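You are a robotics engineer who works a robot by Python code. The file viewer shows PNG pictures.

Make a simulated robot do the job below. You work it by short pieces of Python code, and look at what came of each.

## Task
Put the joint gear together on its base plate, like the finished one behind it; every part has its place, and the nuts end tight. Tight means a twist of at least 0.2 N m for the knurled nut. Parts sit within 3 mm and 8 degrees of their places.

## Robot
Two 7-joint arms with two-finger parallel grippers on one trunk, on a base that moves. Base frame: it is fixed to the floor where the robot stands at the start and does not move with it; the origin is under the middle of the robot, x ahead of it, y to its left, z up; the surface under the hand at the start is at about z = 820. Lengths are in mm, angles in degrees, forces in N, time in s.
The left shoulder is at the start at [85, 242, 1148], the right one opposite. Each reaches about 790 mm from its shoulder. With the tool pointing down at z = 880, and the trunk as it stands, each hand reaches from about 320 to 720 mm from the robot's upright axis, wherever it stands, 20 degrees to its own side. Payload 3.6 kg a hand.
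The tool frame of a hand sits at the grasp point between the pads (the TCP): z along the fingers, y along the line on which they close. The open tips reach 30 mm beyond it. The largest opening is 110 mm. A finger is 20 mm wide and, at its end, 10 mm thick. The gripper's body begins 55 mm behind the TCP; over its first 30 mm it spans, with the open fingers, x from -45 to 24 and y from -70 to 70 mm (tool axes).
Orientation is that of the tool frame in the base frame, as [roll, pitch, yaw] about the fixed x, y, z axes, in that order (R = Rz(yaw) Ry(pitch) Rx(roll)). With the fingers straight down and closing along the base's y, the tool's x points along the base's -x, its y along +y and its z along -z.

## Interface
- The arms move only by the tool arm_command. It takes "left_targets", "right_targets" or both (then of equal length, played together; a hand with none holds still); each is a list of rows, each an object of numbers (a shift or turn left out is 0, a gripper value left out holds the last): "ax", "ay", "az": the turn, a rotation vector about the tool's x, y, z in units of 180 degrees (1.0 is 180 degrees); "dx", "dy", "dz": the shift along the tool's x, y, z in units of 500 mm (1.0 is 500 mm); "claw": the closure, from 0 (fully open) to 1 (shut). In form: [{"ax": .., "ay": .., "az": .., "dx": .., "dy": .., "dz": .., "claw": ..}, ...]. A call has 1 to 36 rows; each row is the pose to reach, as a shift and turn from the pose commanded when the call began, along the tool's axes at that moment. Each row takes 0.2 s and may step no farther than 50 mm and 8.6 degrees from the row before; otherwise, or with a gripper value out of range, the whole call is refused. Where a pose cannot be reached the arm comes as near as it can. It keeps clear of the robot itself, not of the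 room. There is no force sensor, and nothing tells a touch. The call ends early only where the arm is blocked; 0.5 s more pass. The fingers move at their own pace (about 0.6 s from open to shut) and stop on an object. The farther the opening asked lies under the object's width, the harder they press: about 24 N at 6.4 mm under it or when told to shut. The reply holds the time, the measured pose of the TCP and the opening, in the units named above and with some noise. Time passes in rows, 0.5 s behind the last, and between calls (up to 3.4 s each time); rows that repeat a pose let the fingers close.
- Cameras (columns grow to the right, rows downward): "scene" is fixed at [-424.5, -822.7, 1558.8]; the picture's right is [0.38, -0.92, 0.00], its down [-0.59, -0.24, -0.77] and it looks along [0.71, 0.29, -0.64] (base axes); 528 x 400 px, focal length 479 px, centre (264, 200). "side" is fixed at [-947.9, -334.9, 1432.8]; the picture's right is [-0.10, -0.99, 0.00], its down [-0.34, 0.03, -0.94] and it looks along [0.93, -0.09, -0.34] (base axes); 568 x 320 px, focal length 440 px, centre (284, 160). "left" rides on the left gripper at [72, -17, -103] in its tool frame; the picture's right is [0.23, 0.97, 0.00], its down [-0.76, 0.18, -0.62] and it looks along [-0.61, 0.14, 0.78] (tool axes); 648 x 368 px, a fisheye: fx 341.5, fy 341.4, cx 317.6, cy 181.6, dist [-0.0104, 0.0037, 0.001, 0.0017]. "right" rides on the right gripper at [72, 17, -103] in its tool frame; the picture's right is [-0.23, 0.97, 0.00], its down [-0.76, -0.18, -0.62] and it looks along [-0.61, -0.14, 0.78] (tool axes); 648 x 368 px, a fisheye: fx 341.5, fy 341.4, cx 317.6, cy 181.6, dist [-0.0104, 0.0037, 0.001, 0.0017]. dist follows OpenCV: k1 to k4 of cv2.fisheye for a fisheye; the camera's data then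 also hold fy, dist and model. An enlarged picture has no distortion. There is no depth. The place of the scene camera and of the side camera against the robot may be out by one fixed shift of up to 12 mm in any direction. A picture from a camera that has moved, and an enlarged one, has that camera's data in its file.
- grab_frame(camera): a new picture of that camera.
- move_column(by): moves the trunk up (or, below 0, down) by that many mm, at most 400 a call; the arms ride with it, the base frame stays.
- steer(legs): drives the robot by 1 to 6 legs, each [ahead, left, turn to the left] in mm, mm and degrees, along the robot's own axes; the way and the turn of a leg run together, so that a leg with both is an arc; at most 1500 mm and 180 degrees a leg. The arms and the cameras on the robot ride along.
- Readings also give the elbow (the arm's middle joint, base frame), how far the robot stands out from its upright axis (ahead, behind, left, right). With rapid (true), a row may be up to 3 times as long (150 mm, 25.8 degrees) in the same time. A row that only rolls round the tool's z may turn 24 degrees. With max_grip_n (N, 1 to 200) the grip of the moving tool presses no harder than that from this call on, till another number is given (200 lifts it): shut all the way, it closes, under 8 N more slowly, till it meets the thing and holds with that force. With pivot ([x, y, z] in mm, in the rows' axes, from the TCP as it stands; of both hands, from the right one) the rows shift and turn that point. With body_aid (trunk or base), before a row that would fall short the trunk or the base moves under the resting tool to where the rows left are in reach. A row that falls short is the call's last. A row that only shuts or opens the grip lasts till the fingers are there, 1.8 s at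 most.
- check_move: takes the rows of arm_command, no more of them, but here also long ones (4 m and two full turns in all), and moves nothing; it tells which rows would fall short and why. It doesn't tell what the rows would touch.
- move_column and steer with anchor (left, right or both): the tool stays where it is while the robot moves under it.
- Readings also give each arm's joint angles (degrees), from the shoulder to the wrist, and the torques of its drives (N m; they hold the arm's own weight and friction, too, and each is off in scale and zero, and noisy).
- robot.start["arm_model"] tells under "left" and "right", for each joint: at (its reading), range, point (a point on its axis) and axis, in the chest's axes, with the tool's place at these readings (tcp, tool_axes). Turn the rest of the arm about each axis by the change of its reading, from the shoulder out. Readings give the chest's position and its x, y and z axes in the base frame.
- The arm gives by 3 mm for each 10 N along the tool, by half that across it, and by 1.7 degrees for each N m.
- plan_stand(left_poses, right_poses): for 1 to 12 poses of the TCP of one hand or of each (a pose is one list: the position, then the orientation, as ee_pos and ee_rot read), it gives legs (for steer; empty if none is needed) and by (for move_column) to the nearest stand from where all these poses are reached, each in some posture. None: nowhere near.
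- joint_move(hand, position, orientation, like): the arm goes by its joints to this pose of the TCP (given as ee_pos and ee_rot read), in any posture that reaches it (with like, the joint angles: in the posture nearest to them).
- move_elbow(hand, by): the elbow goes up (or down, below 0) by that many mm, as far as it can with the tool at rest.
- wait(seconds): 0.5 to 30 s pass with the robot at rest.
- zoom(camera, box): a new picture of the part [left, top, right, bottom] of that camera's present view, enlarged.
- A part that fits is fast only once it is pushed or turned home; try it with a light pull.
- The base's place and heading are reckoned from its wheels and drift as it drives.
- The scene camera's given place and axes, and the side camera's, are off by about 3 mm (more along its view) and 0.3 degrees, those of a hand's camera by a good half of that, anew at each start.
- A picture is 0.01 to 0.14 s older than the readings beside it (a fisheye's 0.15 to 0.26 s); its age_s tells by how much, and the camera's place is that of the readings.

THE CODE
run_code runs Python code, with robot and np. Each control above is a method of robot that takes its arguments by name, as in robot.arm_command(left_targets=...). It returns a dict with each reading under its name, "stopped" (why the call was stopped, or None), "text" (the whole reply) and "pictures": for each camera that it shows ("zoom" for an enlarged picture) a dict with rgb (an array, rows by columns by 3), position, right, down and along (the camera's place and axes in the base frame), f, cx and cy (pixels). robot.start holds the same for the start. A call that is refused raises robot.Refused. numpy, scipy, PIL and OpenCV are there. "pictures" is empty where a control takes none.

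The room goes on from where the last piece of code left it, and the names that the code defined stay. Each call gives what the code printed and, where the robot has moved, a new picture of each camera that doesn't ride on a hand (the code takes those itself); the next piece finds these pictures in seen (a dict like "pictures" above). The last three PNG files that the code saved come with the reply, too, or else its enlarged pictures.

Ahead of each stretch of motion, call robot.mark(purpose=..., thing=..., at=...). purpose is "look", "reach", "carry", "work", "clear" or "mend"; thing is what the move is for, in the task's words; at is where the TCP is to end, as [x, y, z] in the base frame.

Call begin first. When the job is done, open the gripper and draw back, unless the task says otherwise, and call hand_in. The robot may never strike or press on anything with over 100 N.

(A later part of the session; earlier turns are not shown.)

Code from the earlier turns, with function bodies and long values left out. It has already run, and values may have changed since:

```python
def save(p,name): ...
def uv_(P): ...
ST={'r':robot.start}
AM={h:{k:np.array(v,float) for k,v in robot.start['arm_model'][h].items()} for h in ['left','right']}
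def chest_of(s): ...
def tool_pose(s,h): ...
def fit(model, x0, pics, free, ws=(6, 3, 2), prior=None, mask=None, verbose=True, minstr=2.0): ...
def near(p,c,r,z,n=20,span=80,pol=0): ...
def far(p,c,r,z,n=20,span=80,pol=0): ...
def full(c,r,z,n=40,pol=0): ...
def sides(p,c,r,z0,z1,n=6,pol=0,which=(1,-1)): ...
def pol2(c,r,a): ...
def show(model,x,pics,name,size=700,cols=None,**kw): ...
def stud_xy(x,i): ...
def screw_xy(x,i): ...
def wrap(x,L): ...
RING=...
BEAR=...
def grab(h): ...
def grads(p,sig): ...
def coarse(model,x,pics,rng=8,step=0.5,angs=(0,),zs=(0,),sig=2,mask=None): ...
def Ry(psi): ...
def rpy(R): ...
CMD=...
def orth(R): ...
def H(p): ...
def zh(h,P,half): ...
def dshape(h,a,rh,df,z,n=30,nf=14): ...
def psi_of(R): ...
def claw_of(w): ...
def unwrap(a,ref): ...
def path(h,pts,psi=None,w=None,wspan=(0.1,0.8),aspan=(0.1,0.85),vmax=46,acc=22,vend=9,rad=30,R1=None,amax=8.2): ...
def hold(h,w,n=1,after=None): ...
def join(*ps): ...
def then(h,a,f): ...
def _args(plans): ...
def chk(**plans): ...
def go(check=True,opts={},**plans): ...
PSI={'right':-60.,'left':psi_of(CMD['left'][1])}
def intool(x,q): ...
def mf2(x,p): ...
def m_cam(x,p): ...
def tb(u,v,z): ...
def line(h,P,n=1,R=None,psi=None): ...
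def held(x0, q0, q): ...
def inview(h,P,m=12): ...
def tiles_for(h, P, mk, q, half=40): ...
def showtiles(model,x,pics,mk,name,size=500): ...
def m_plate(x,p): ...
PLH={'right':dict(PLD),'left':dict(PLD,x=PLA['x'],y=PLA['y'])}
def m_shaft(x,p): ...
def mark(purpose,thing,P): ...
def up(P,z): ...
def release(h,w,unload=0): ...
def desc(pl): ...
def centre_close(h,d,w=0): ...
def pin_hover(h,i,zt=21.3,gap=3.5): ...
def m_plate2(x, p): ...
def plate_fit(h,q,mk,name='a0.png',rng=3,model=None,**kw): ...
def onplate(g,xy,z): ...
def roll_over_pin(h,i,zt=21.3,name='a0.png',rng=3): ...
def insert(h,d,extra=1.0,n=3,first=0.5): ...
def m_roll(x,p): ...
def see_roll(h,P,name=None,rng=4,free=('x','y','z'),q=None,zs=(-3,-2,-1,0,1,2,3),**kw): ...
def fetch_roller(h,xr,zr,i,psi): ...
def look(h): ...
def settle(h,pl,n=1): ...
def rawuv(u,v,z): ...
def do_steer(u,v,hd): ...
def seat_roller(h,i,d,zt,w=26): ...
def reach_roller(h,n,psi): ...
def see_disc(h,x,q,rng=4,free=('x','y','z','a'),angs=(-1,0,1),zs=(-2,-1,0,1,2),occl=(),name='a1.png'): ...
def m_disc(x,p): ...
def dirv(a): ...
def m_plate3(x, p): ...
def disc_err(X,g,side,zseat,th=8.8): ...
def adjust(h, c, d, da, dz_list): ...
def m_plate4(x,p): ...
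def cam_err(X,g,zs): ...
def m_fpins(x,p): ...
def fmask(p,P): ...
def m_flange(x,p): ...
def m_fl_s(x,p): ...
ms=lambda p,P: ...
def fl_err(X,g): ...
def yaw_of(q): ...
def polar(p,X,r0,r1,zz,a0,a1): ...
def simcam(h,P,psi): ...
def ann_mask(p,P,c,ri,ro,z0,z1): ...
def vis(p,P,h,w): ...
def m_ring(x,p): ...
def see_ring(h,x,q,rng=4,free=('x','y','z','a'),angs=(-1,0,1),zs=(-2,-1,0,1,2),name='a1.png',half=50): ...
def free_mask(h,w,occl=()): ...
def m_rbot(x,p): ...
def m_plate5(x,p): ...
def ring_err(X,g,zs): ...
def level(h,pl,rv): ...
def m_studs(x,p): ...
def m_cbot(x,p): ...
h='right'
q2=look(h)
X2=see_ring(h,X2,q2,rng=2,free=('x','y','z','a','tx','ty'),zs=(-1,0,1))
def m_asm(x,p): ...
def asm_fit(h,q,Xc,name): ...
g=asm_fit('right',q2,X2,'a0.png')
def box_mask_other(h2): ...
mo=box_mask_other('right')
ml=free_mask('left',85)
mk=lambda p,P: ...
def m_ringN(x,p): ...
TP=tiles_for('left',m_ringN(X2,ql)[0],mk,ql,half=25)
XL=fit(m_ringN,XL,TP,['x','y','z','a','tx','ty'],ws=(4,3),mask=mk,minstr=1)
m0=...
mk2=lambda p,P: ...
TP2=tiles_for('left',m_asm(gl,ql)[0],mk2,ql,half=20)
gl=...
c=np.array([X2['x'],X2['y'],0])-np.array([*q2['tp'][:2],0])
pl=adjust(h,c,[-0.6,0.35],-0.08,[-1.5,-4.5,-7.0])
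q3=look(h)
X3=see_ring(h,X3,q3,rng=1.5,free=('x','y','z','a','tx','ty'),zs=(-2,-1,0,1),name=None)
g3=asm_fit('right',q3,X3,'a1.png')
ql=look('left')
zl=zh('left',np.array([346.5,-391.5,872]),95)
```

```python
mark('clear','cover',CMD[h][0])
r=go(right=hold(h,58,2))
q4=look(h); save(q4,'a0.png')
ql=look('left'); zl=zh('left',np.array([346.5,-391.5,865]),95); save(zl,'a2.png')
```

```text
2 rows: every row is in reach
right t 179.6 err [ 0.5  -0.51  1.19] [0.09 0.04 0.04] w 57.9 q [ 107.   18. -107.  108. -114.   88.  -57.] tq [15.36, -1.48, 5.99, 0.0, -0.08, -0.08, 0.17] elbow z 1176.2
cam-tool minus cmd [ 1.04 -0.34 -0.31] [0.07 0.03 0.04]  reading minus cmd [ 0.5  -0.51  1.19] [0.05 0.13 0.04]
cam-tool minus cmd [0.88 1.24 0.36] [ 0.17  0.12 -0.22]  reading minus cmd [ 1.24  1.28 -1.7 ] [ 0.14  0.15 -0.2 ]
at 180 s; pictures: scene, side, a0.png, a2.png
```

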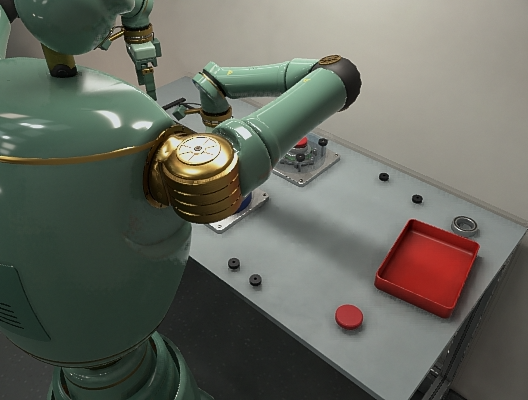

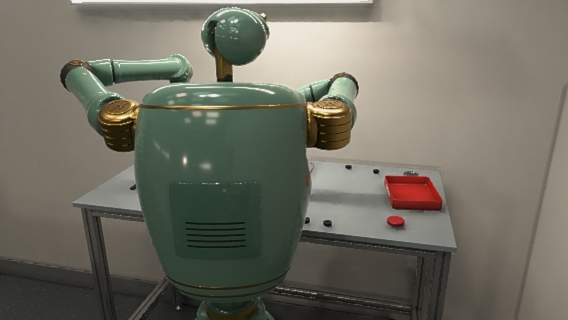

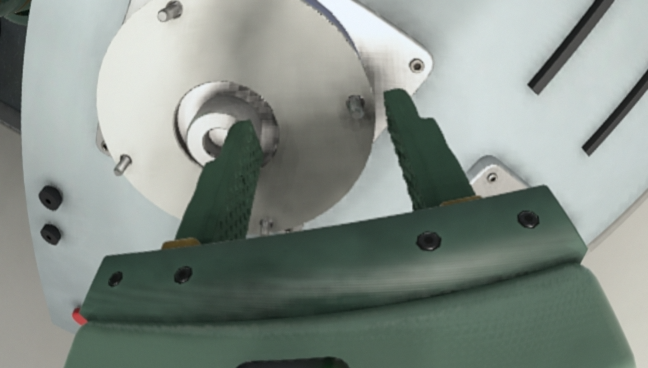

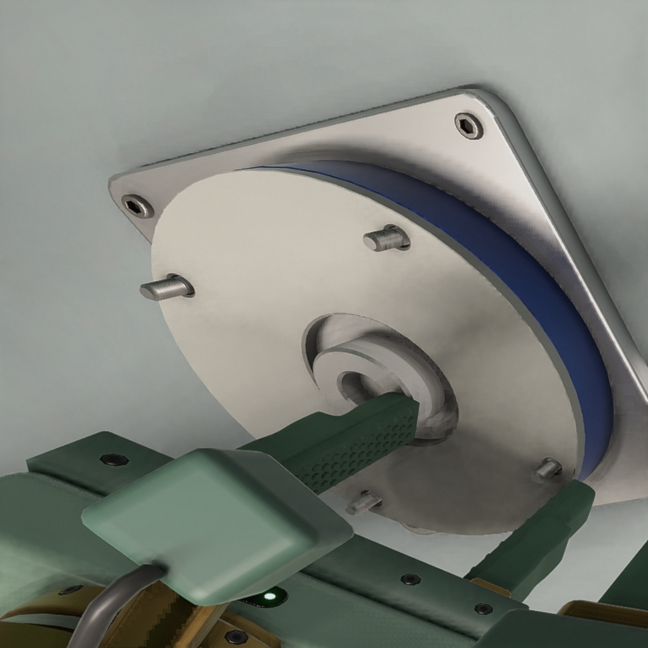

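```python
def m_cov(x,p):
    c=(x['x'],x['y']);z=x['z'];ch=x['ch']
    L=[full(c,x['ro'],z-ch,120),far(p,c,x['ri'],z-ch,40,85),full(c,x['ri']+ch,z,100)]
    for i in range(4):
        q_=pol2(c,x['Rs'],x['a']+90*i); L+=[near(p,q_,x['rh']+x['ch2'],z,14,110)]
    return wrap(x,L)
def m_hub(x,p):
    c=(x['x'],x['y']);z=x['z']
    return wrap(x,[full(c,17.83,z-1.15,60),near(p,c,17.83-1.15,z,30,110),far(p,c,8.21,z-1.0,16,85),full(c,9.21,z,30)])
def see_cov(h,q,guess,mk0,name='a1.png',rng=3,half=35):
    m1=free_mask(h,ST['r'][h+'_gripper_width'],[(guess['x'],guess['y'],18.8,guess['z']-7,guess['z']+11.5)]); mk=lambda p,P: m1(p,P)&mk0(p,P)
    TP=tiles_for(h,m_cov(guess,q)[0],mk,q,half=half)
    x=coarse(m_cov,guess,TP,rng,0.25,zs=(-2,-1,0,1,2),sig=3,mask=mk); x=fit(m_cov,x,TP,['x','y','z'],ws=(8,4),mask=mk,minstr=1,verbose=False)
    x=fit(m_cov,x,TP,['x','y','z','a','tx','ty'],ws=(4,3),mask=mk,minstr=1,prior={'tx':(0,0.3),'ty':(0,0.3)})
    if name: showtiles(m_cov,x,TP,mk,name,450)
    return x
T_=lambda p,P: np.ones(len(P),bool)
XC=see_cov('right',q4,dict(X3,z=864.3,tx=0,ty=0),T_)
mk=free_mask('right',58); zz=zh('right',np.array([XC['x'],XC['y'],XC['z']+10]),30)
HB=dict(x=XC['x']+0.5,y=XC['y'],z=XC['z']+10.9); HB=coarse(m_hub,HB,[zz],2,0.25,mask=mk); HB=fit(m_hub,HB,[zz],['x','y','z'],ws=(6,4,3),mask=mk)
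showtiles(m_hub,HB,[zz],mk,'a0.png',600)
g4=asm_fit('right',q4,XC,'a2.png'); print('cover over plate',XC['z']-g4['z'],'cover-plate',XC['x']-g4['x'],XC['y']-g4['y'],'hub-cover',HB['x']-XC['x'],HB['y']-XC['y'],HB['z']-XC['z'])
```

```text
{'x': 347.76, 'y': -391.2, 'z': 864.25, 'a': 25.26, 'tx': -0.14, 'ty': -0.0} n [69, 46, 32, 49, 31, 71, 28, 43] med 0.34
{'x': 348.18, 'y': -391.19, 'z': 875.09} n [63] med 0.11
{'x': 347.48, 'y': -391.72, 'z': 830.06, 'a': -19.67, 'hx': 0.69, 'hy': 0.45, 'rx': 0.43, 'ry': 0.01} n [54, 69, 38, 26, 10] med 0.25
cover over plate 34.18831294435279 cover-plate 0.2799161911329975 0.5224586452209792 hub-cover 0.42012445620014205 0.013482308745722094 10.845192500852136
at 180 s; pictures: a1.png, a0.png, a2.png
```

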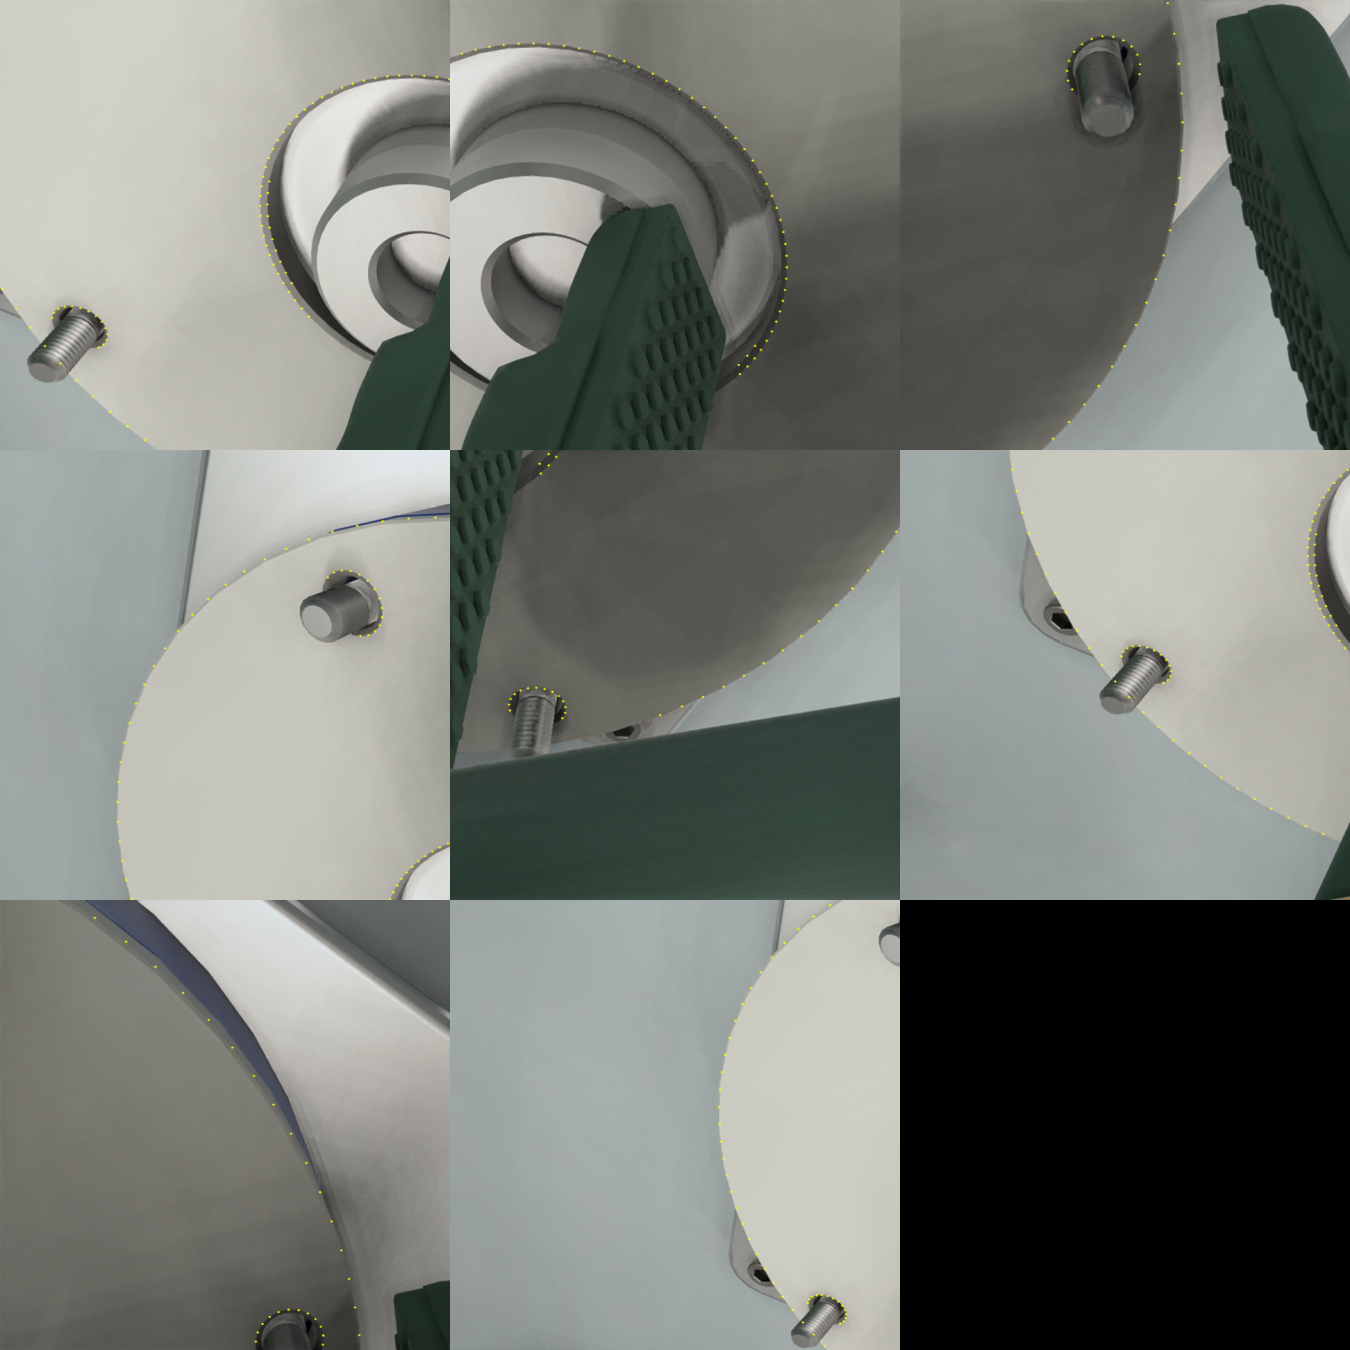

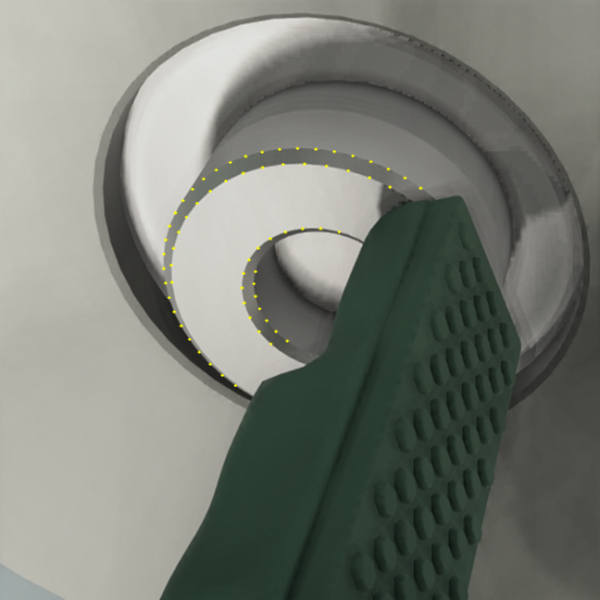

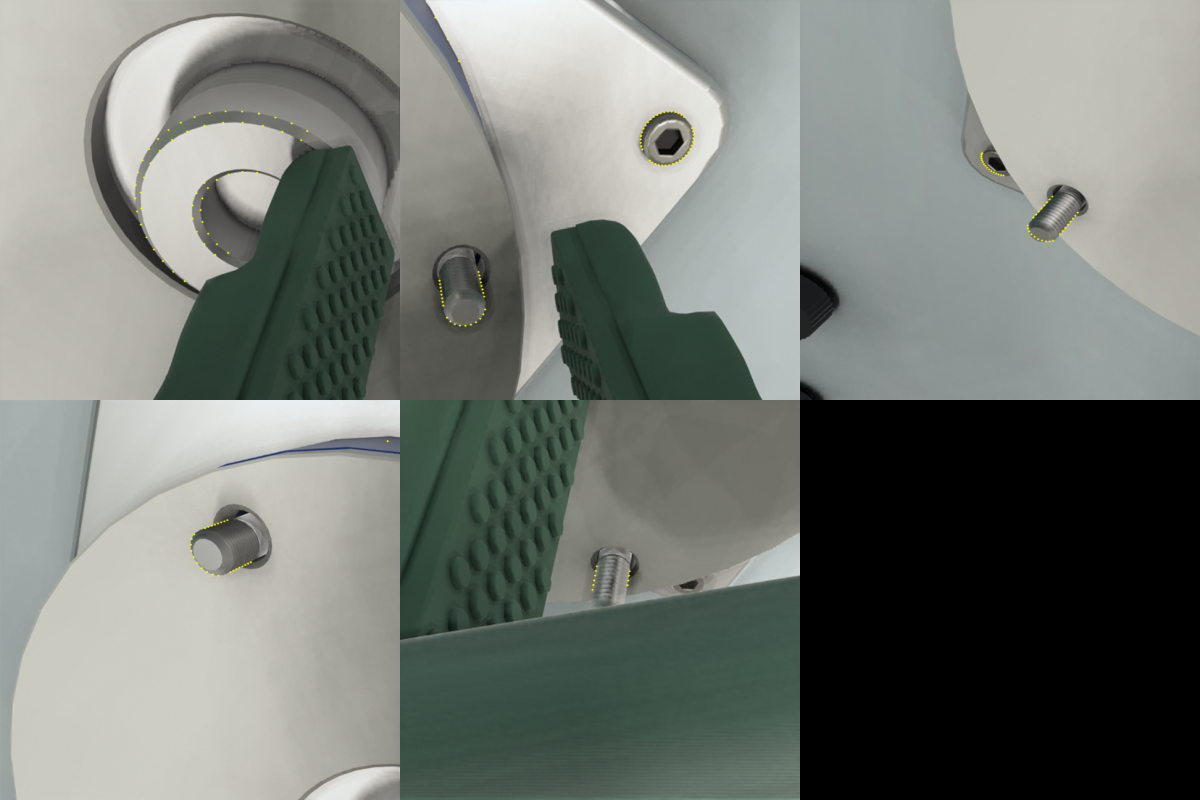

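```python
COVS=dict(XC); off=np.array([4.9,-1.85,-0.8])
B0=np.array([BEAR['x'],BEAR['y'],BEAR['z']])+off; print(B0,uv_(B0))
P0=CMD[h][0]; Ph=up(B0,B0[2]+30+14)
pl=path(h,[up(P0+0.04*(Ph-P0),935),up(Ph+0.05*(P0-Ph),920),Ph],psi=-22,w=74,wspan=(0.1,0.8),rad=35)
desc(pl); ok=chk(right=pl)
```

```text
[ 461.51 -935.98  834.58] [ 750.02 -725.63]
[[500, -230, 923], [517, -265, 934], [538, -305, 933], [558, -345, 932], [578, -385, 930], [599, -426, 929], [619, -466, 928], [639, -506, 926], [659, -546, 925], [680, -586, 924], [700, -626, 922], [720, -667, 921], [738, -701, 911], [746, -718, 891], [750, -726, 879]]
15 rows: right hand would fall short: row 13, 14, 15 (row 13: joint 7 at its end (1 is at the shoulder); short by 24.0 mm and 0.0 degrees; another posture of the arm reaches the last pose; with body_aid the robot looks for a place from which the rows are in reach)
at 180 s; pictures: scene, side
```

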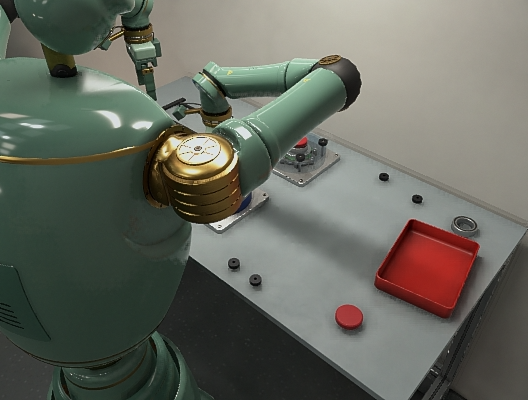

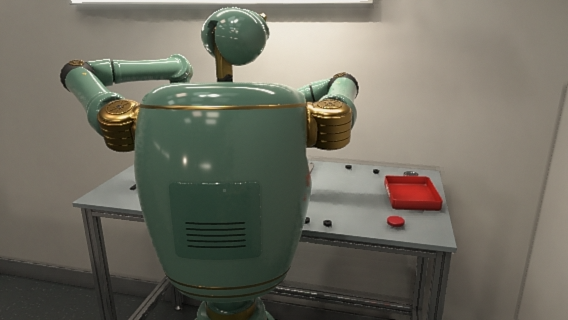

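```python
for ps in (-32,-38,-45.5):
    pl=path(h,[up(P0+0.04*(Ph-P0),935),up(Ph+0.05*(P0-Ph),920),Ph],psi=ps,w=74,wspan=(0.1,0.8),rad=35)
    pl2=then(h,pl,lambda:line(h,up(B0,B0[2]+24),2))
    print(ps); chk(right=pl2)
ch=chest_of(ST['r']); q0=ST['r']['right_joint angles']
print(AM['right']['range'])
```

```text
-32
17 rows: right hand would fall short: row 15, 16, 17 (row 15: joint 7 at its end (1 is at the shoulder); short by 16.0 mm and 1.0 degrees; another posture of the arm reaches the last pose; with body_aid the robot looks for a place from which the rows are in reach)
-38
17 rows: every row is in reach
-45.5
17 rows: every row is in reach
[[ -66.  170.]
 [ -23.  147.]
 [-147.  147.]
 [   2.  144.]
 [-164.  164.]
 [-164.  164.]
 [-172.  172.]]
at 180 s; pictures: scene, side
```

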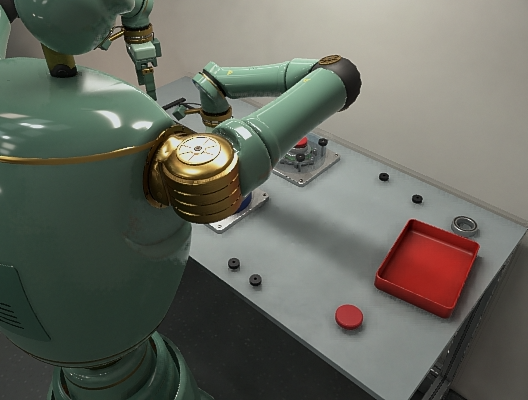

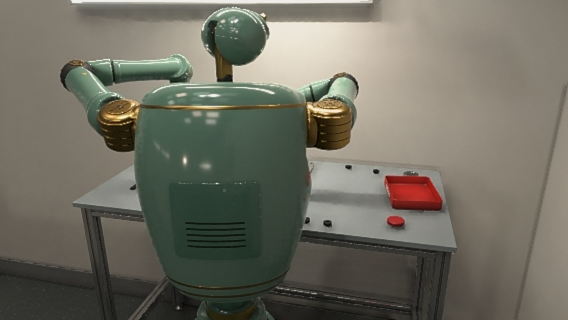

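```python
pl=path(h,[up(P0+0.04*(Ph-P0),935),up(Ph+0.05*(P0-Ph),920),Ph],psi=PSI[h],w=74,wspan=(0.1,0.8),rad=35)
mark('reach','bearing',up(B0,B0[2]+24))
r=go(right=pl)
q=look(h); save(q,'a0.png'); zb=zh(h,B0,45); save(zb,'a1.png')
```

```text
15 rows: every row is in reach
right t 183.7 err [1.69 0.08 1.12] [0.14 0.17 0.04] w 74.1 q [ 101.   53. -117.   37.  -94.   89. -165.] tq [16.04, -0.89, 2.93, -1.54, -0.18, -0.16, 0.2] elbow z 1135.1
cam-tool minus cmd [ 2.02  1.01 -1.05] [0.04 0.05 0.06]  reading minus cmd [1.89 0.08 1.12] [0.05 0.13 0.04]
at 184 s; pictures: scene, side, a0.png, a1.png
```

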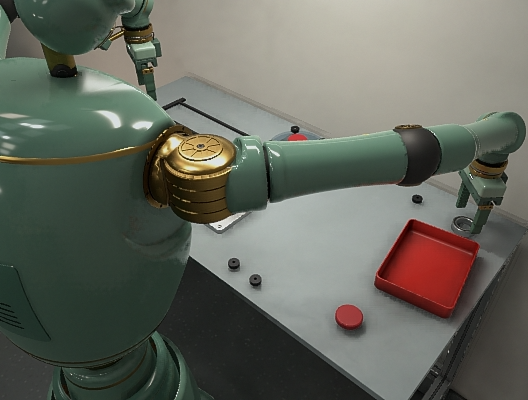

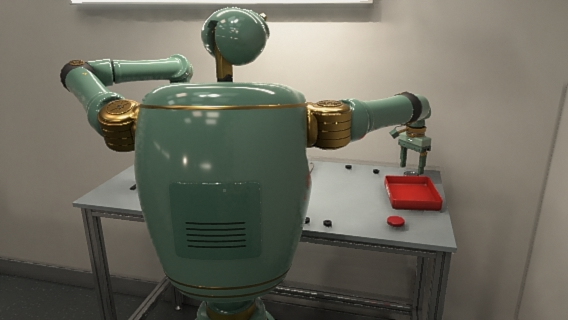

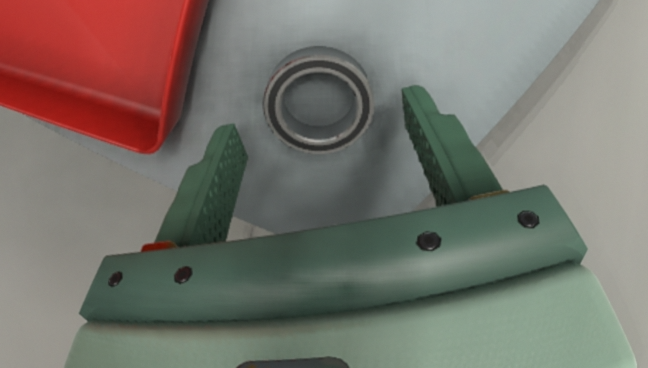

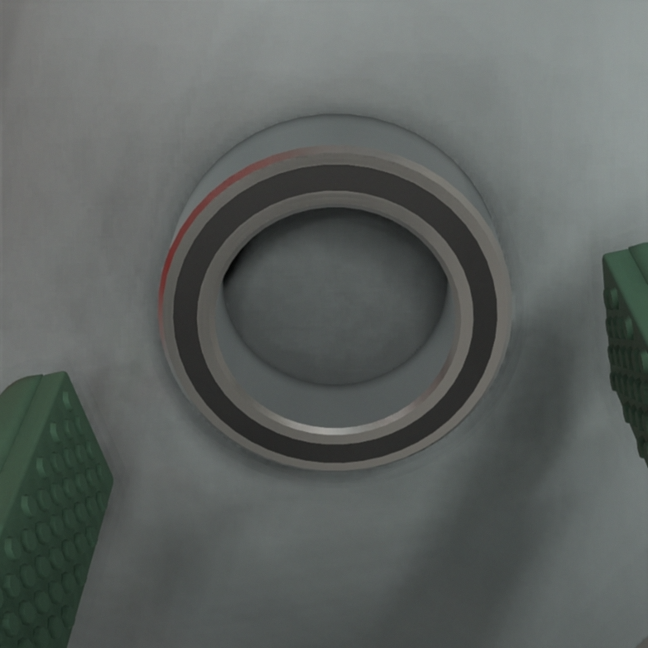

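```python
def m_bear2(x,p):
    c=(x['x'],x['y']);z=x['z'];k=x['cb']
    L=[full(c,x['r1'],z,60),full(c,x['r2'],z,60),far(p,c,x['ro'],z-k,30,70),near(p,c,x['ri'],z-k,24,70),far(p,c,x['ri'],z-k,24,50)]
    if x.get('bot',1): L+=[near(p,c,x['ro'],z-x['h']+k,30,60),far(p,c,x['ri'],z-x['h']+k,20,50)]
    return wrap(x,L)
zb=zh(h,B0,34)
B=dict(BEAR,x=B0[0],y=B0[1],z=B0[2],cb=0.8)
B=coarse(m_bear2,B,[zb],8,0.5,zs=(-3,-1.5,0,1.5,3),sig=3)
B=fit(m_bear2,B,[zb],['x','y','z'],ws=(10,6),minstr=1)
B=fit(m_bear2,B,[zb],['x','y','z','r2','ro','ri','h'],ws=(6,4,3),minstr=1)
print(intool(B,q), B['z']-B['h'])
show(m_bear2,B,[zb],'a0.png',size=900)
```

```text
{'x': 462.82, 'y': -934.31, 'z': 834.07} n [248] med 0.23
{'x': 462.82, 'y': -934.31, 'z': 834.08, 'r2': 20.89, 'ro': 26.7, 'ri': 18.23, 'h': 15.33} n [248] med 0.13
[ 0.85 -0.35 43.45] 818.7481464696568
at 184 s; pictures: a0.png
```

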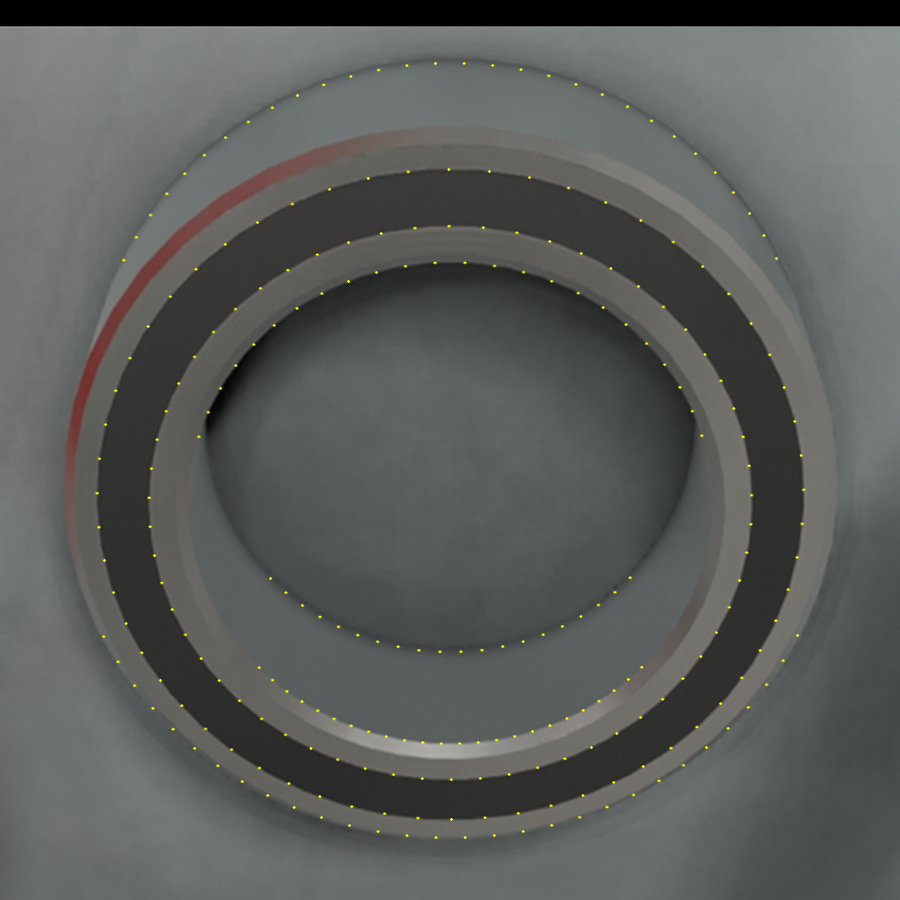

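```python
it=intool(B,q); P=CMD[h][0]+CMD[h][1]@(it-[0,0,24.3])
a=line(h,P,3); a['claws']=[claw_of(64)]*3
pl=join(a,hold(h,0,1,a))
r=go(right=pl)
qb=look(h); zb=zh(h,np.array([B['x'],B['y'],B['z']]),34)
mk=free_mask(h,r['right_gripper_width'])
B1=coarse(m_bear2,B,[zb],3,0.25,zs=(-1,0,1),sig=3,mask=mk); B1=fit(m_bear2,B1,[zb],['x','y','z'],ws=(6,4,3),minstr=1,mask=mk); print(intool(B1,qb))
showtiles(m_bear2,B1,[zb],mk,'a0.png',700)
```

```text
4 rows: every row is in reach
right t 186.5 err [ 0.36 -1.54  0.67] [ 0.1   0.27 -0.06] w 53.1 q [  98.   52. -116.   36.  -93.   87. -165.] tq [15.97, -1.09, 3.0, -1.85, -0.09, -0.05, 0.16] elbow z 1125.5
cam-tool minus cmd [ 0.72 -1.11  0.52] [ 0.    0.15 -0.03]  reading minus cmd [ 0.46 -1.44  0.67] [0.1  0.27 0.04]
{'x': 461.58, 'y': -936.17, 'z': 835.84} n [244] med 0.16
[ 0.24  0.2  24.12]
at 187 s; pictures: scene, side, a0.png
```

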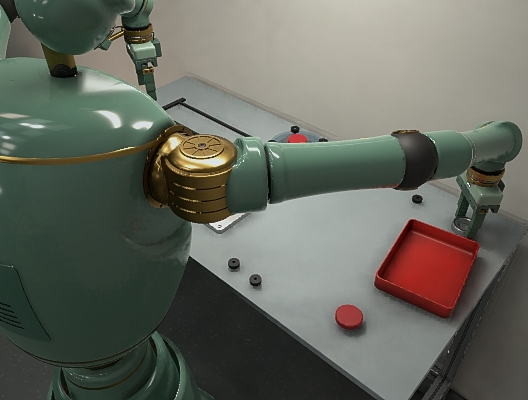

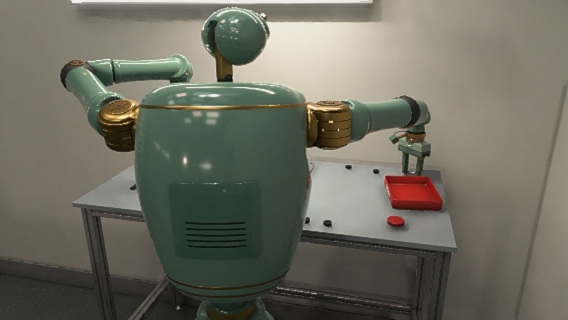

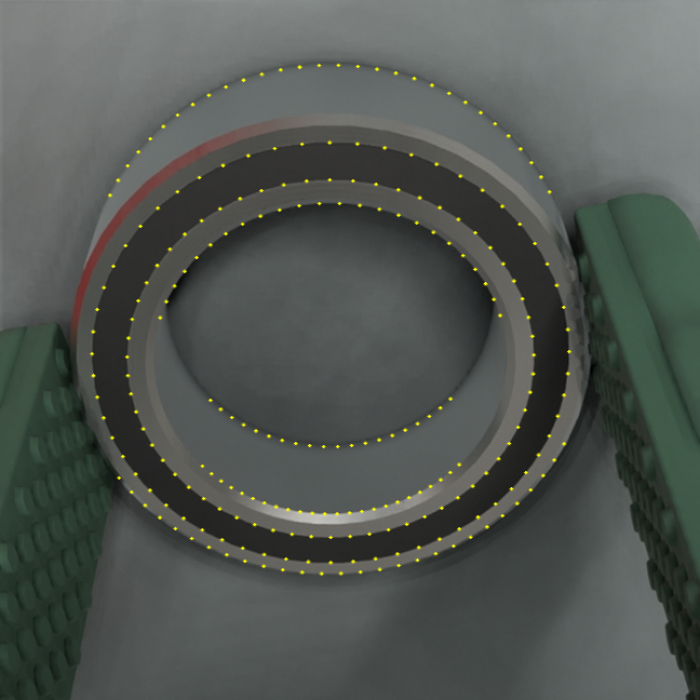

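```python
it=intool(B1,qb); P0=CMD[h][0]
C=np.array([347.0,-391.7,875.1+3+15.3]); Ph=C-CMD[h][1]@it
pl=path(h,[up(P0+0.02*(Ph-P0),925),up(Ph,932),Ph],rad=35)
desc(pl)
mark('carry','bearing',Ph-[0,0,21])
r=go(right=pl)
q=look(h); save(q,'a0.png')
zb=zh(h,np.array([C[0],C[1],C[2]-8]),45); save(zb,'a1.png')
ql=look('left'); zl=zh('left',np.array([347.5,-391,878]),50); save(zl,'a2.png')
```

```text
[[747, -722, 882], [738, -707, 919], [714, -669, 926], [691, -630, 926], [667, -591, 927], [643, -552, 927], [619, -513, 928], [595, -474, 929], [571, -435, 929], [547, -396, 930], [523, -357, 930], [499, -318, 931], [477, -282, 932], [462, -258, 929], [459, -252, 918]]
15 rows: every row is in reach
right t 190.4 err [ 1.48 -0.7   0.08] [0.01 0.22 0.04] w 53.1 q [ 110.   24. -106.  121. -115.   89.  -51.] tq [14.11, -0.66, 6.15, 0.54, -0.17, -0.17, 0.21] elbow z 1182.9
cam-tool minus cmd [ 0.7  -2.62  1.15] [0.08 0.14 0.02]  reading minus cmd [ 1.38 -0.6   0.18] [0.1  0.27 0.04]
cam-tool minus cmd [0.87 1.25 0.36] [ 0.17  0.12 -0.22]  reading minus cmd [ 1.24  1.28 -1.7 ] [ 0.14  0.15 -0.2 ]
at 191 s; pictures: scene, side, a0.png, a1.png, a2.png
```

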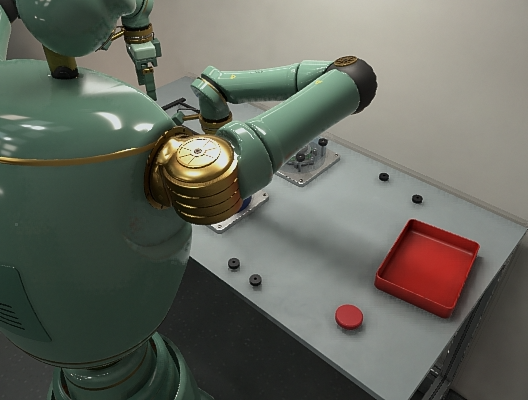

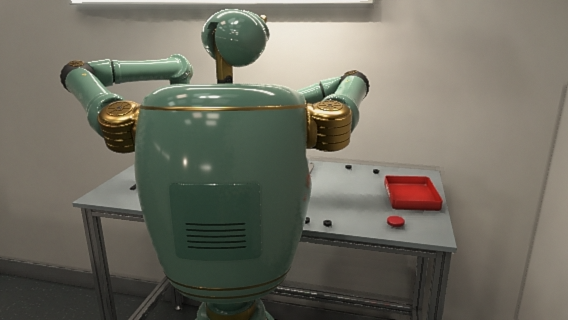

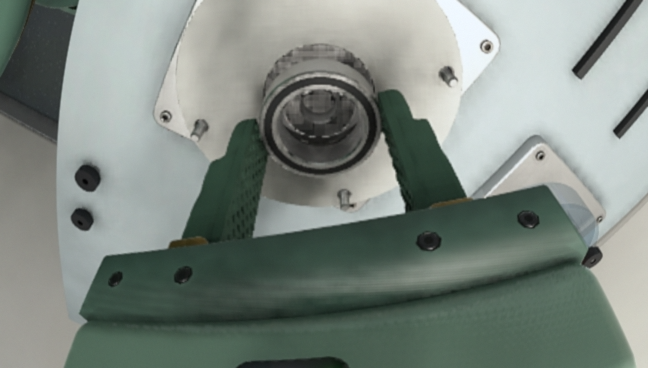

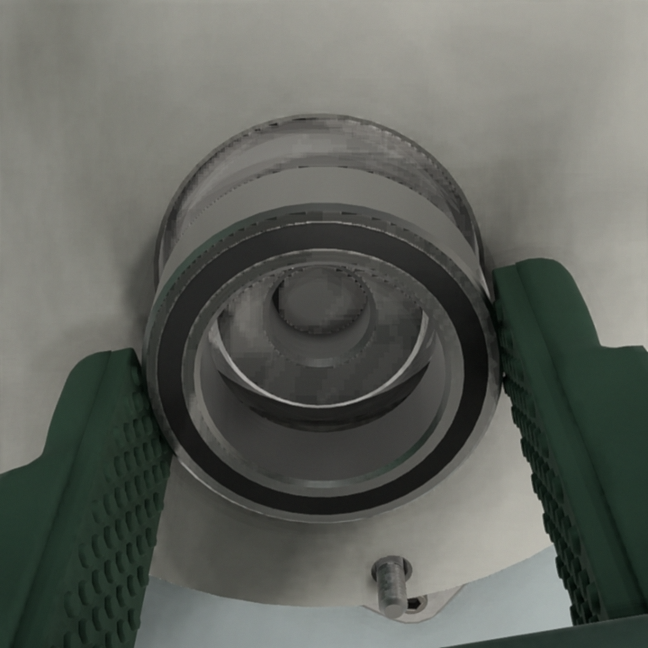

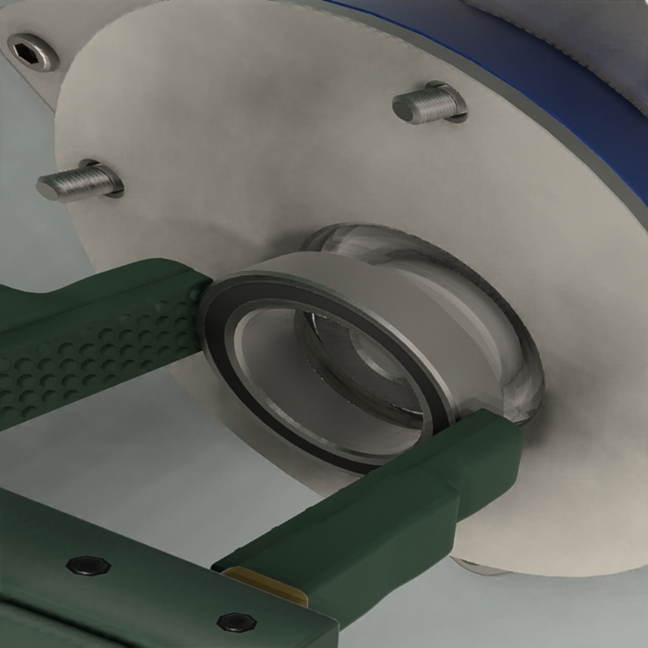

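```python
def see_bear(h,q,guess,mk0,name='a0.png',bot=1,rng=2,free=('x','y','z','tx','ty')):
    m1=free_mask(h,ST['r'][h+'_gripper_width']); mk=lambda p,P: m1(p,P)&mk0(p,P)
    x=dict(guess,bot=bot,tx=0,ty=0); zb=zh(h,np.array([x['x'],x['y'],x['z']-4]),36)
    x=coarse(m_bear2,x,[zb],rng,0.25,zs=(-2,-1,0,1,2),sig=3,mask=mk); x=fit(m_bear2,x,[zb],['x','y','z'],ws=(6,4),minstr=1,mask=mk,verbose=False)
    x=fit(m_bear2,x,[zb],list(free),ws=(3,3),minstr=1,mask=mk)
    if name: showtiles(m_bear2,x,[zb],mk,name,600)
    return x
B2=see_bear(h,q,held(B1,qb,q),T_); print(intool(B2,q))
mb=free_mask(h,53.1,[(B2['x'],B2['y'],27.5,B2['z']-15.4,B2['z'])])
XC2=see_cov(h,q,dict(COVS,x=COVS['x']-0.5,y=COVS['y']-1,z=COVS['z']+0.8),mb)
print('cover minus bearing',XC2['x']-B2['x'],XC2['y']-B2['y'],XC2['z']-B2['z'])
```

```text
{'x': 347.57, 'y': -394.04, 'z': 894.98, 'tx': 0.81, 'ty': 0.28} n [242] med 0.56
[ 0.49  0.24 23.69]
{'x': 346.74, 'y': -392.47, 'z': 865.12, 'a': 25.26, 'tx': -0.14, 'ty': 0.0} n [42, 30, 31, 30, 24, 19, 33] med 0.31
cover minus bearing -0.8328790658277399 1.5728187006560574 -29.86047354813718
at 191 s; pictures: a0.png, a1.png
```

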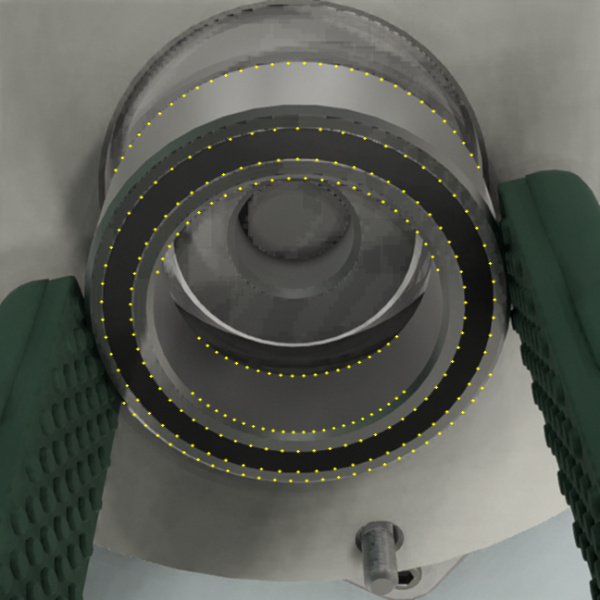

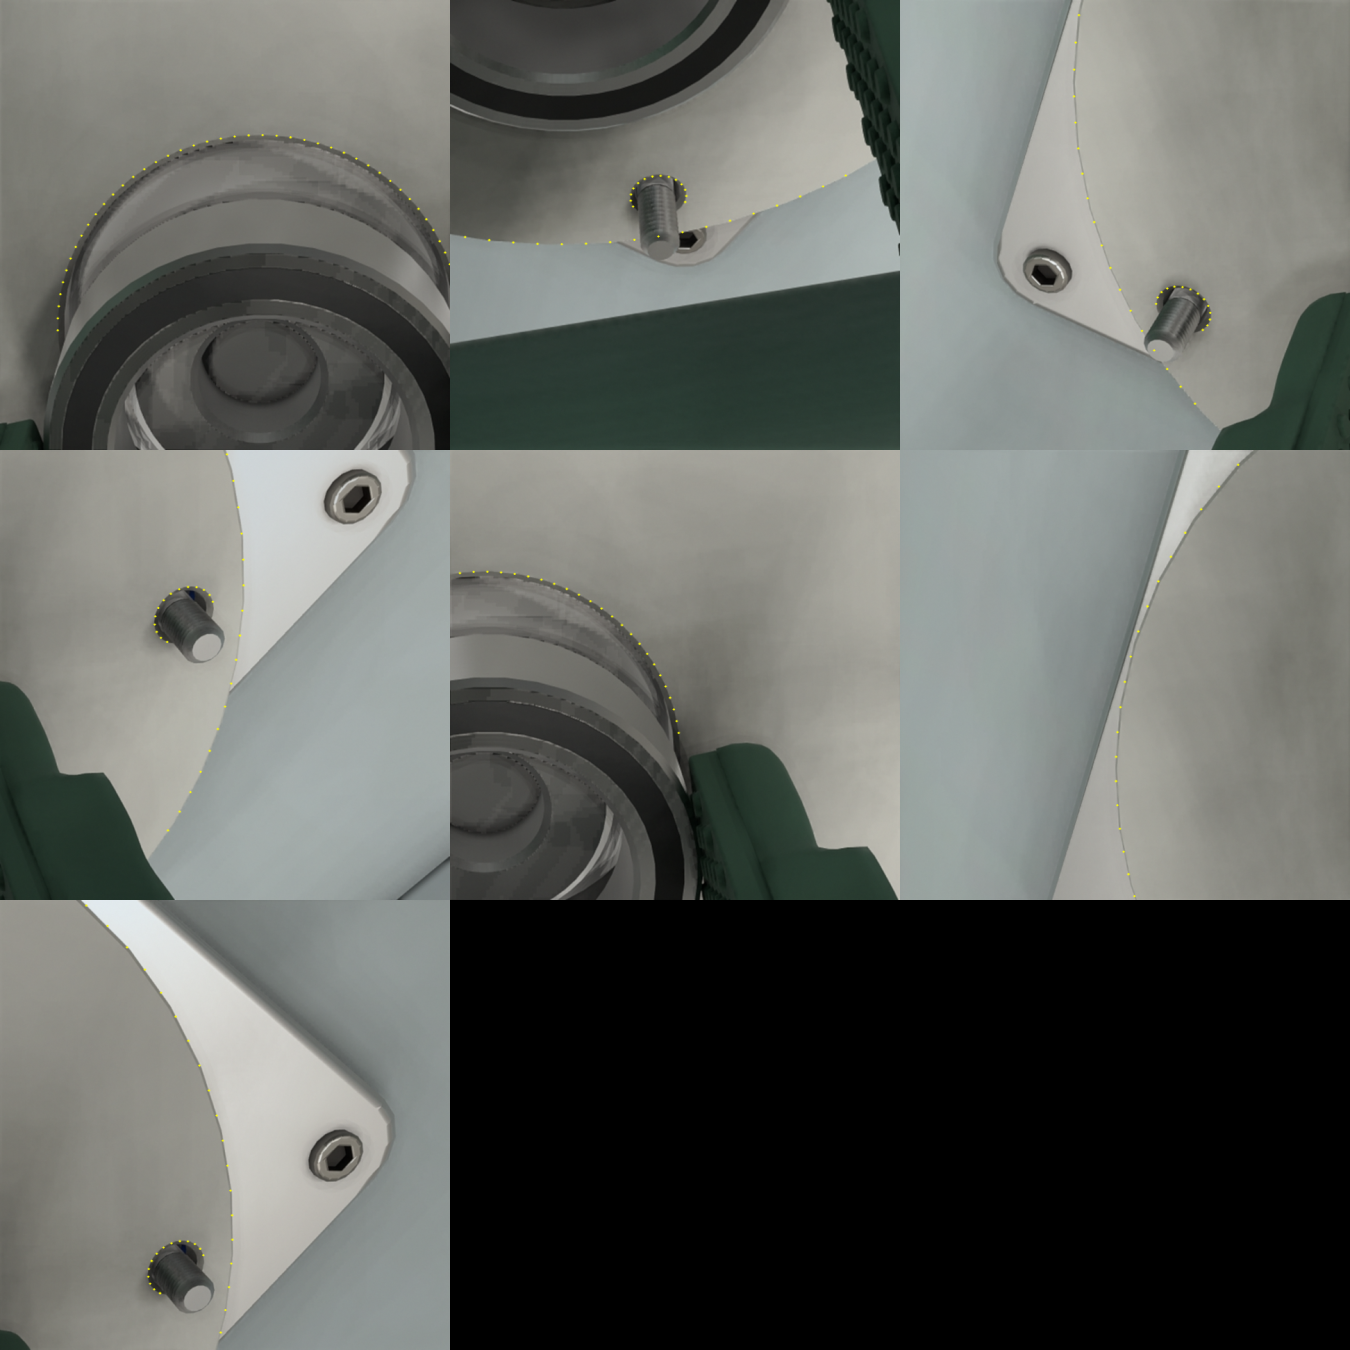

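```python
mo=box_mask_other('right')
BL=see_bear('left',ql,dict(B2,z=B2['z']+1.2,y=B2['y']+1.5),mo,name='a0.png',bot=0,rng=3,free=('x','y','z'))
mb=free_mask('left',85,[(BL['x'],BL['y'],27.5,BL['z']-15.4,BL['z'])])
XCL=see_cov('left',ql,dict(COVS,z=COVS['z']+2),lambda p,P: mo(p,P)&mb(p,P),half=25)
print('cover minus bearing',XCL['x']-BL['x'],XCL['y']-BL['y'],XCL['z']-BL['z']); print(ql['position']-[BL['x'],BL['y'],BL['z']], q['position']-[B2['x'],B2['y'],B2['z']])
```

```text
{'x': 349.08, 'y': -390.69, 'z': 896.79} n [139] med 0.15
{'x': 347.71, 'y': -390.2, 'z': 866.59, 'a': 25.27, 'tx': -0.09, 'ty': -0.06} n [130, 91, 98, 62, 93] med 0.38
cover minus bearing -1.3679736162634981 0.4883386450554781 -30.204438802897357
[ 45.74 278.53 240.97] [-15.45  71.58 126.85]
at 191 s; pictures: a0.png, a1.png
```

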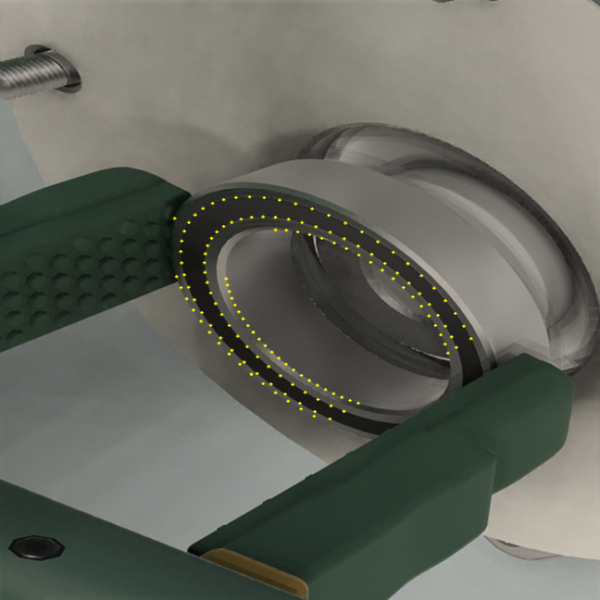

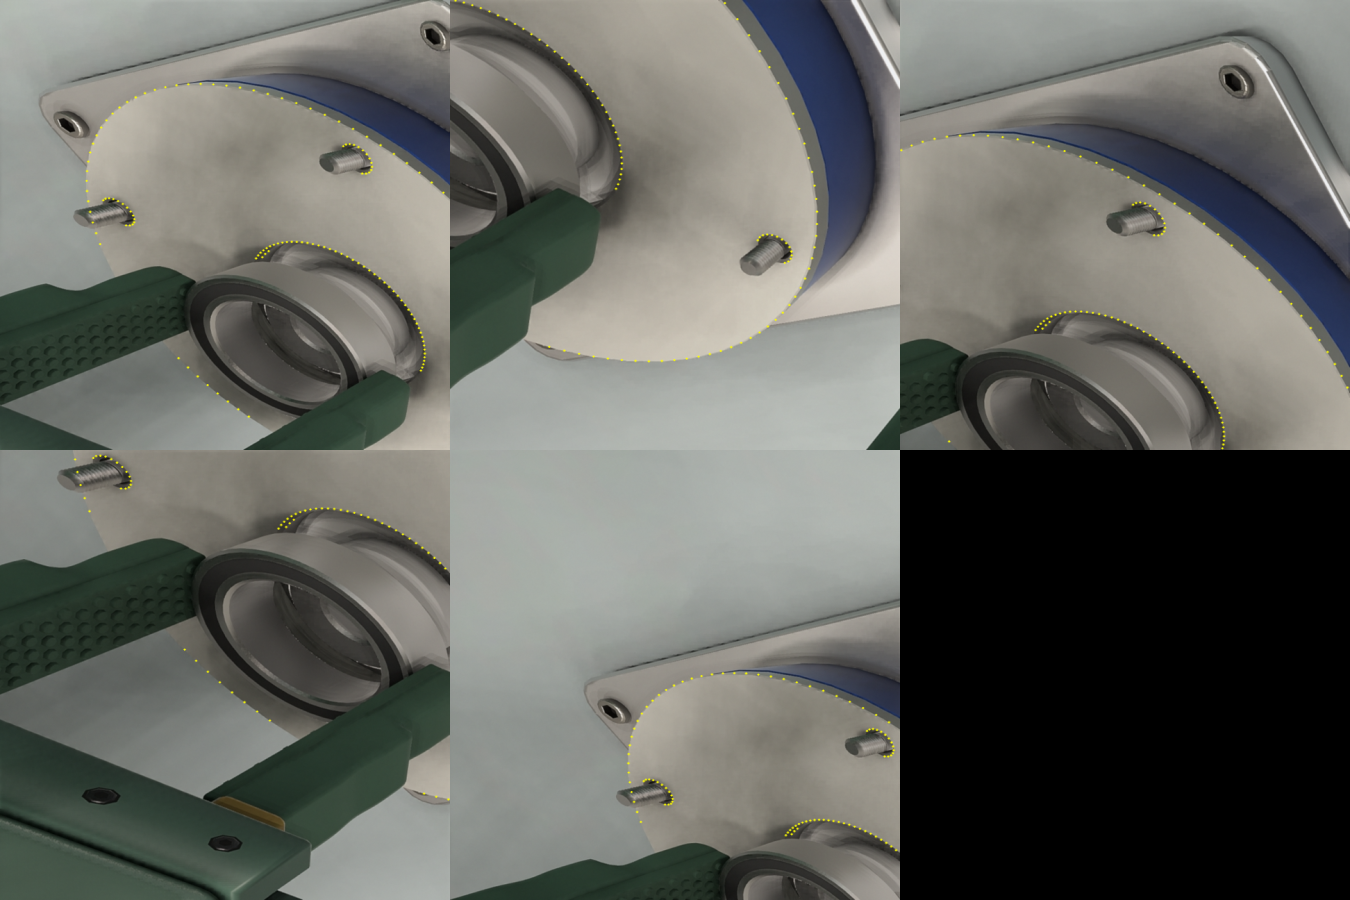

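```python
pl=adjust(h,np.zeros(3),[-0.7,1.55],0,[-1.2,-6,-11,-16,-20,-23])
r=go(right=pl); Pins=CMD[h][0].copy()
q5=look(h); save(q5,'a2.png')
B3=see_bear(h,q5,held(B1,qb,q5),T_,bot=0); print(intool(B3,q5))
mb=free_mask(h,53.1,[(B3['x'],B3['y'],27.5,B3['z']-8,B3['z'])])
XC3=see_cov(h,q5,dict(XC2),mb)
print('cover minus bearing',XC3['x']-B3['x'],XC3['y']-B3['y'],XC3['z']-B3['z'])
```

```text
6 rows: every row is in reach
right t 192.4 err [ 0.48 -0.65  3.98] [0.1  0.27 0.04] w 52.8 q [ 107.   23. -108.  120. -118.   88.  -50.] tq [12.45, -2.2, 4.77, 0.63, 0.04, -0.23, 0.14] elbow z 1169.2
cam-tool minus cmd [0.18 0.69 3.52] [0.01 0.21 0.01]  reading minus cmd [ 0.48 -0.65  3.98] [0.01 0.22 0.04]
{'x': 346.33, 'y': -389.62, 'z': 873.82, 'tx': -0.12, 'ty': -0.07} n [186] med 0.27
[ 0.12  0.07 24.22]
{'x': 346.49, 'y': -390.01, 'z': 865.41, 'a': 25.38, 'tx': -0.16, 'ty': -0.27} n [29, 30, 18, 32] med 0.36
cover minus bearing 0.16271906498832323 -0.3917102271362296 -8.40412012815466
at 193 s; pictures: scene, side, a2.png, a0.png, a1.png
```

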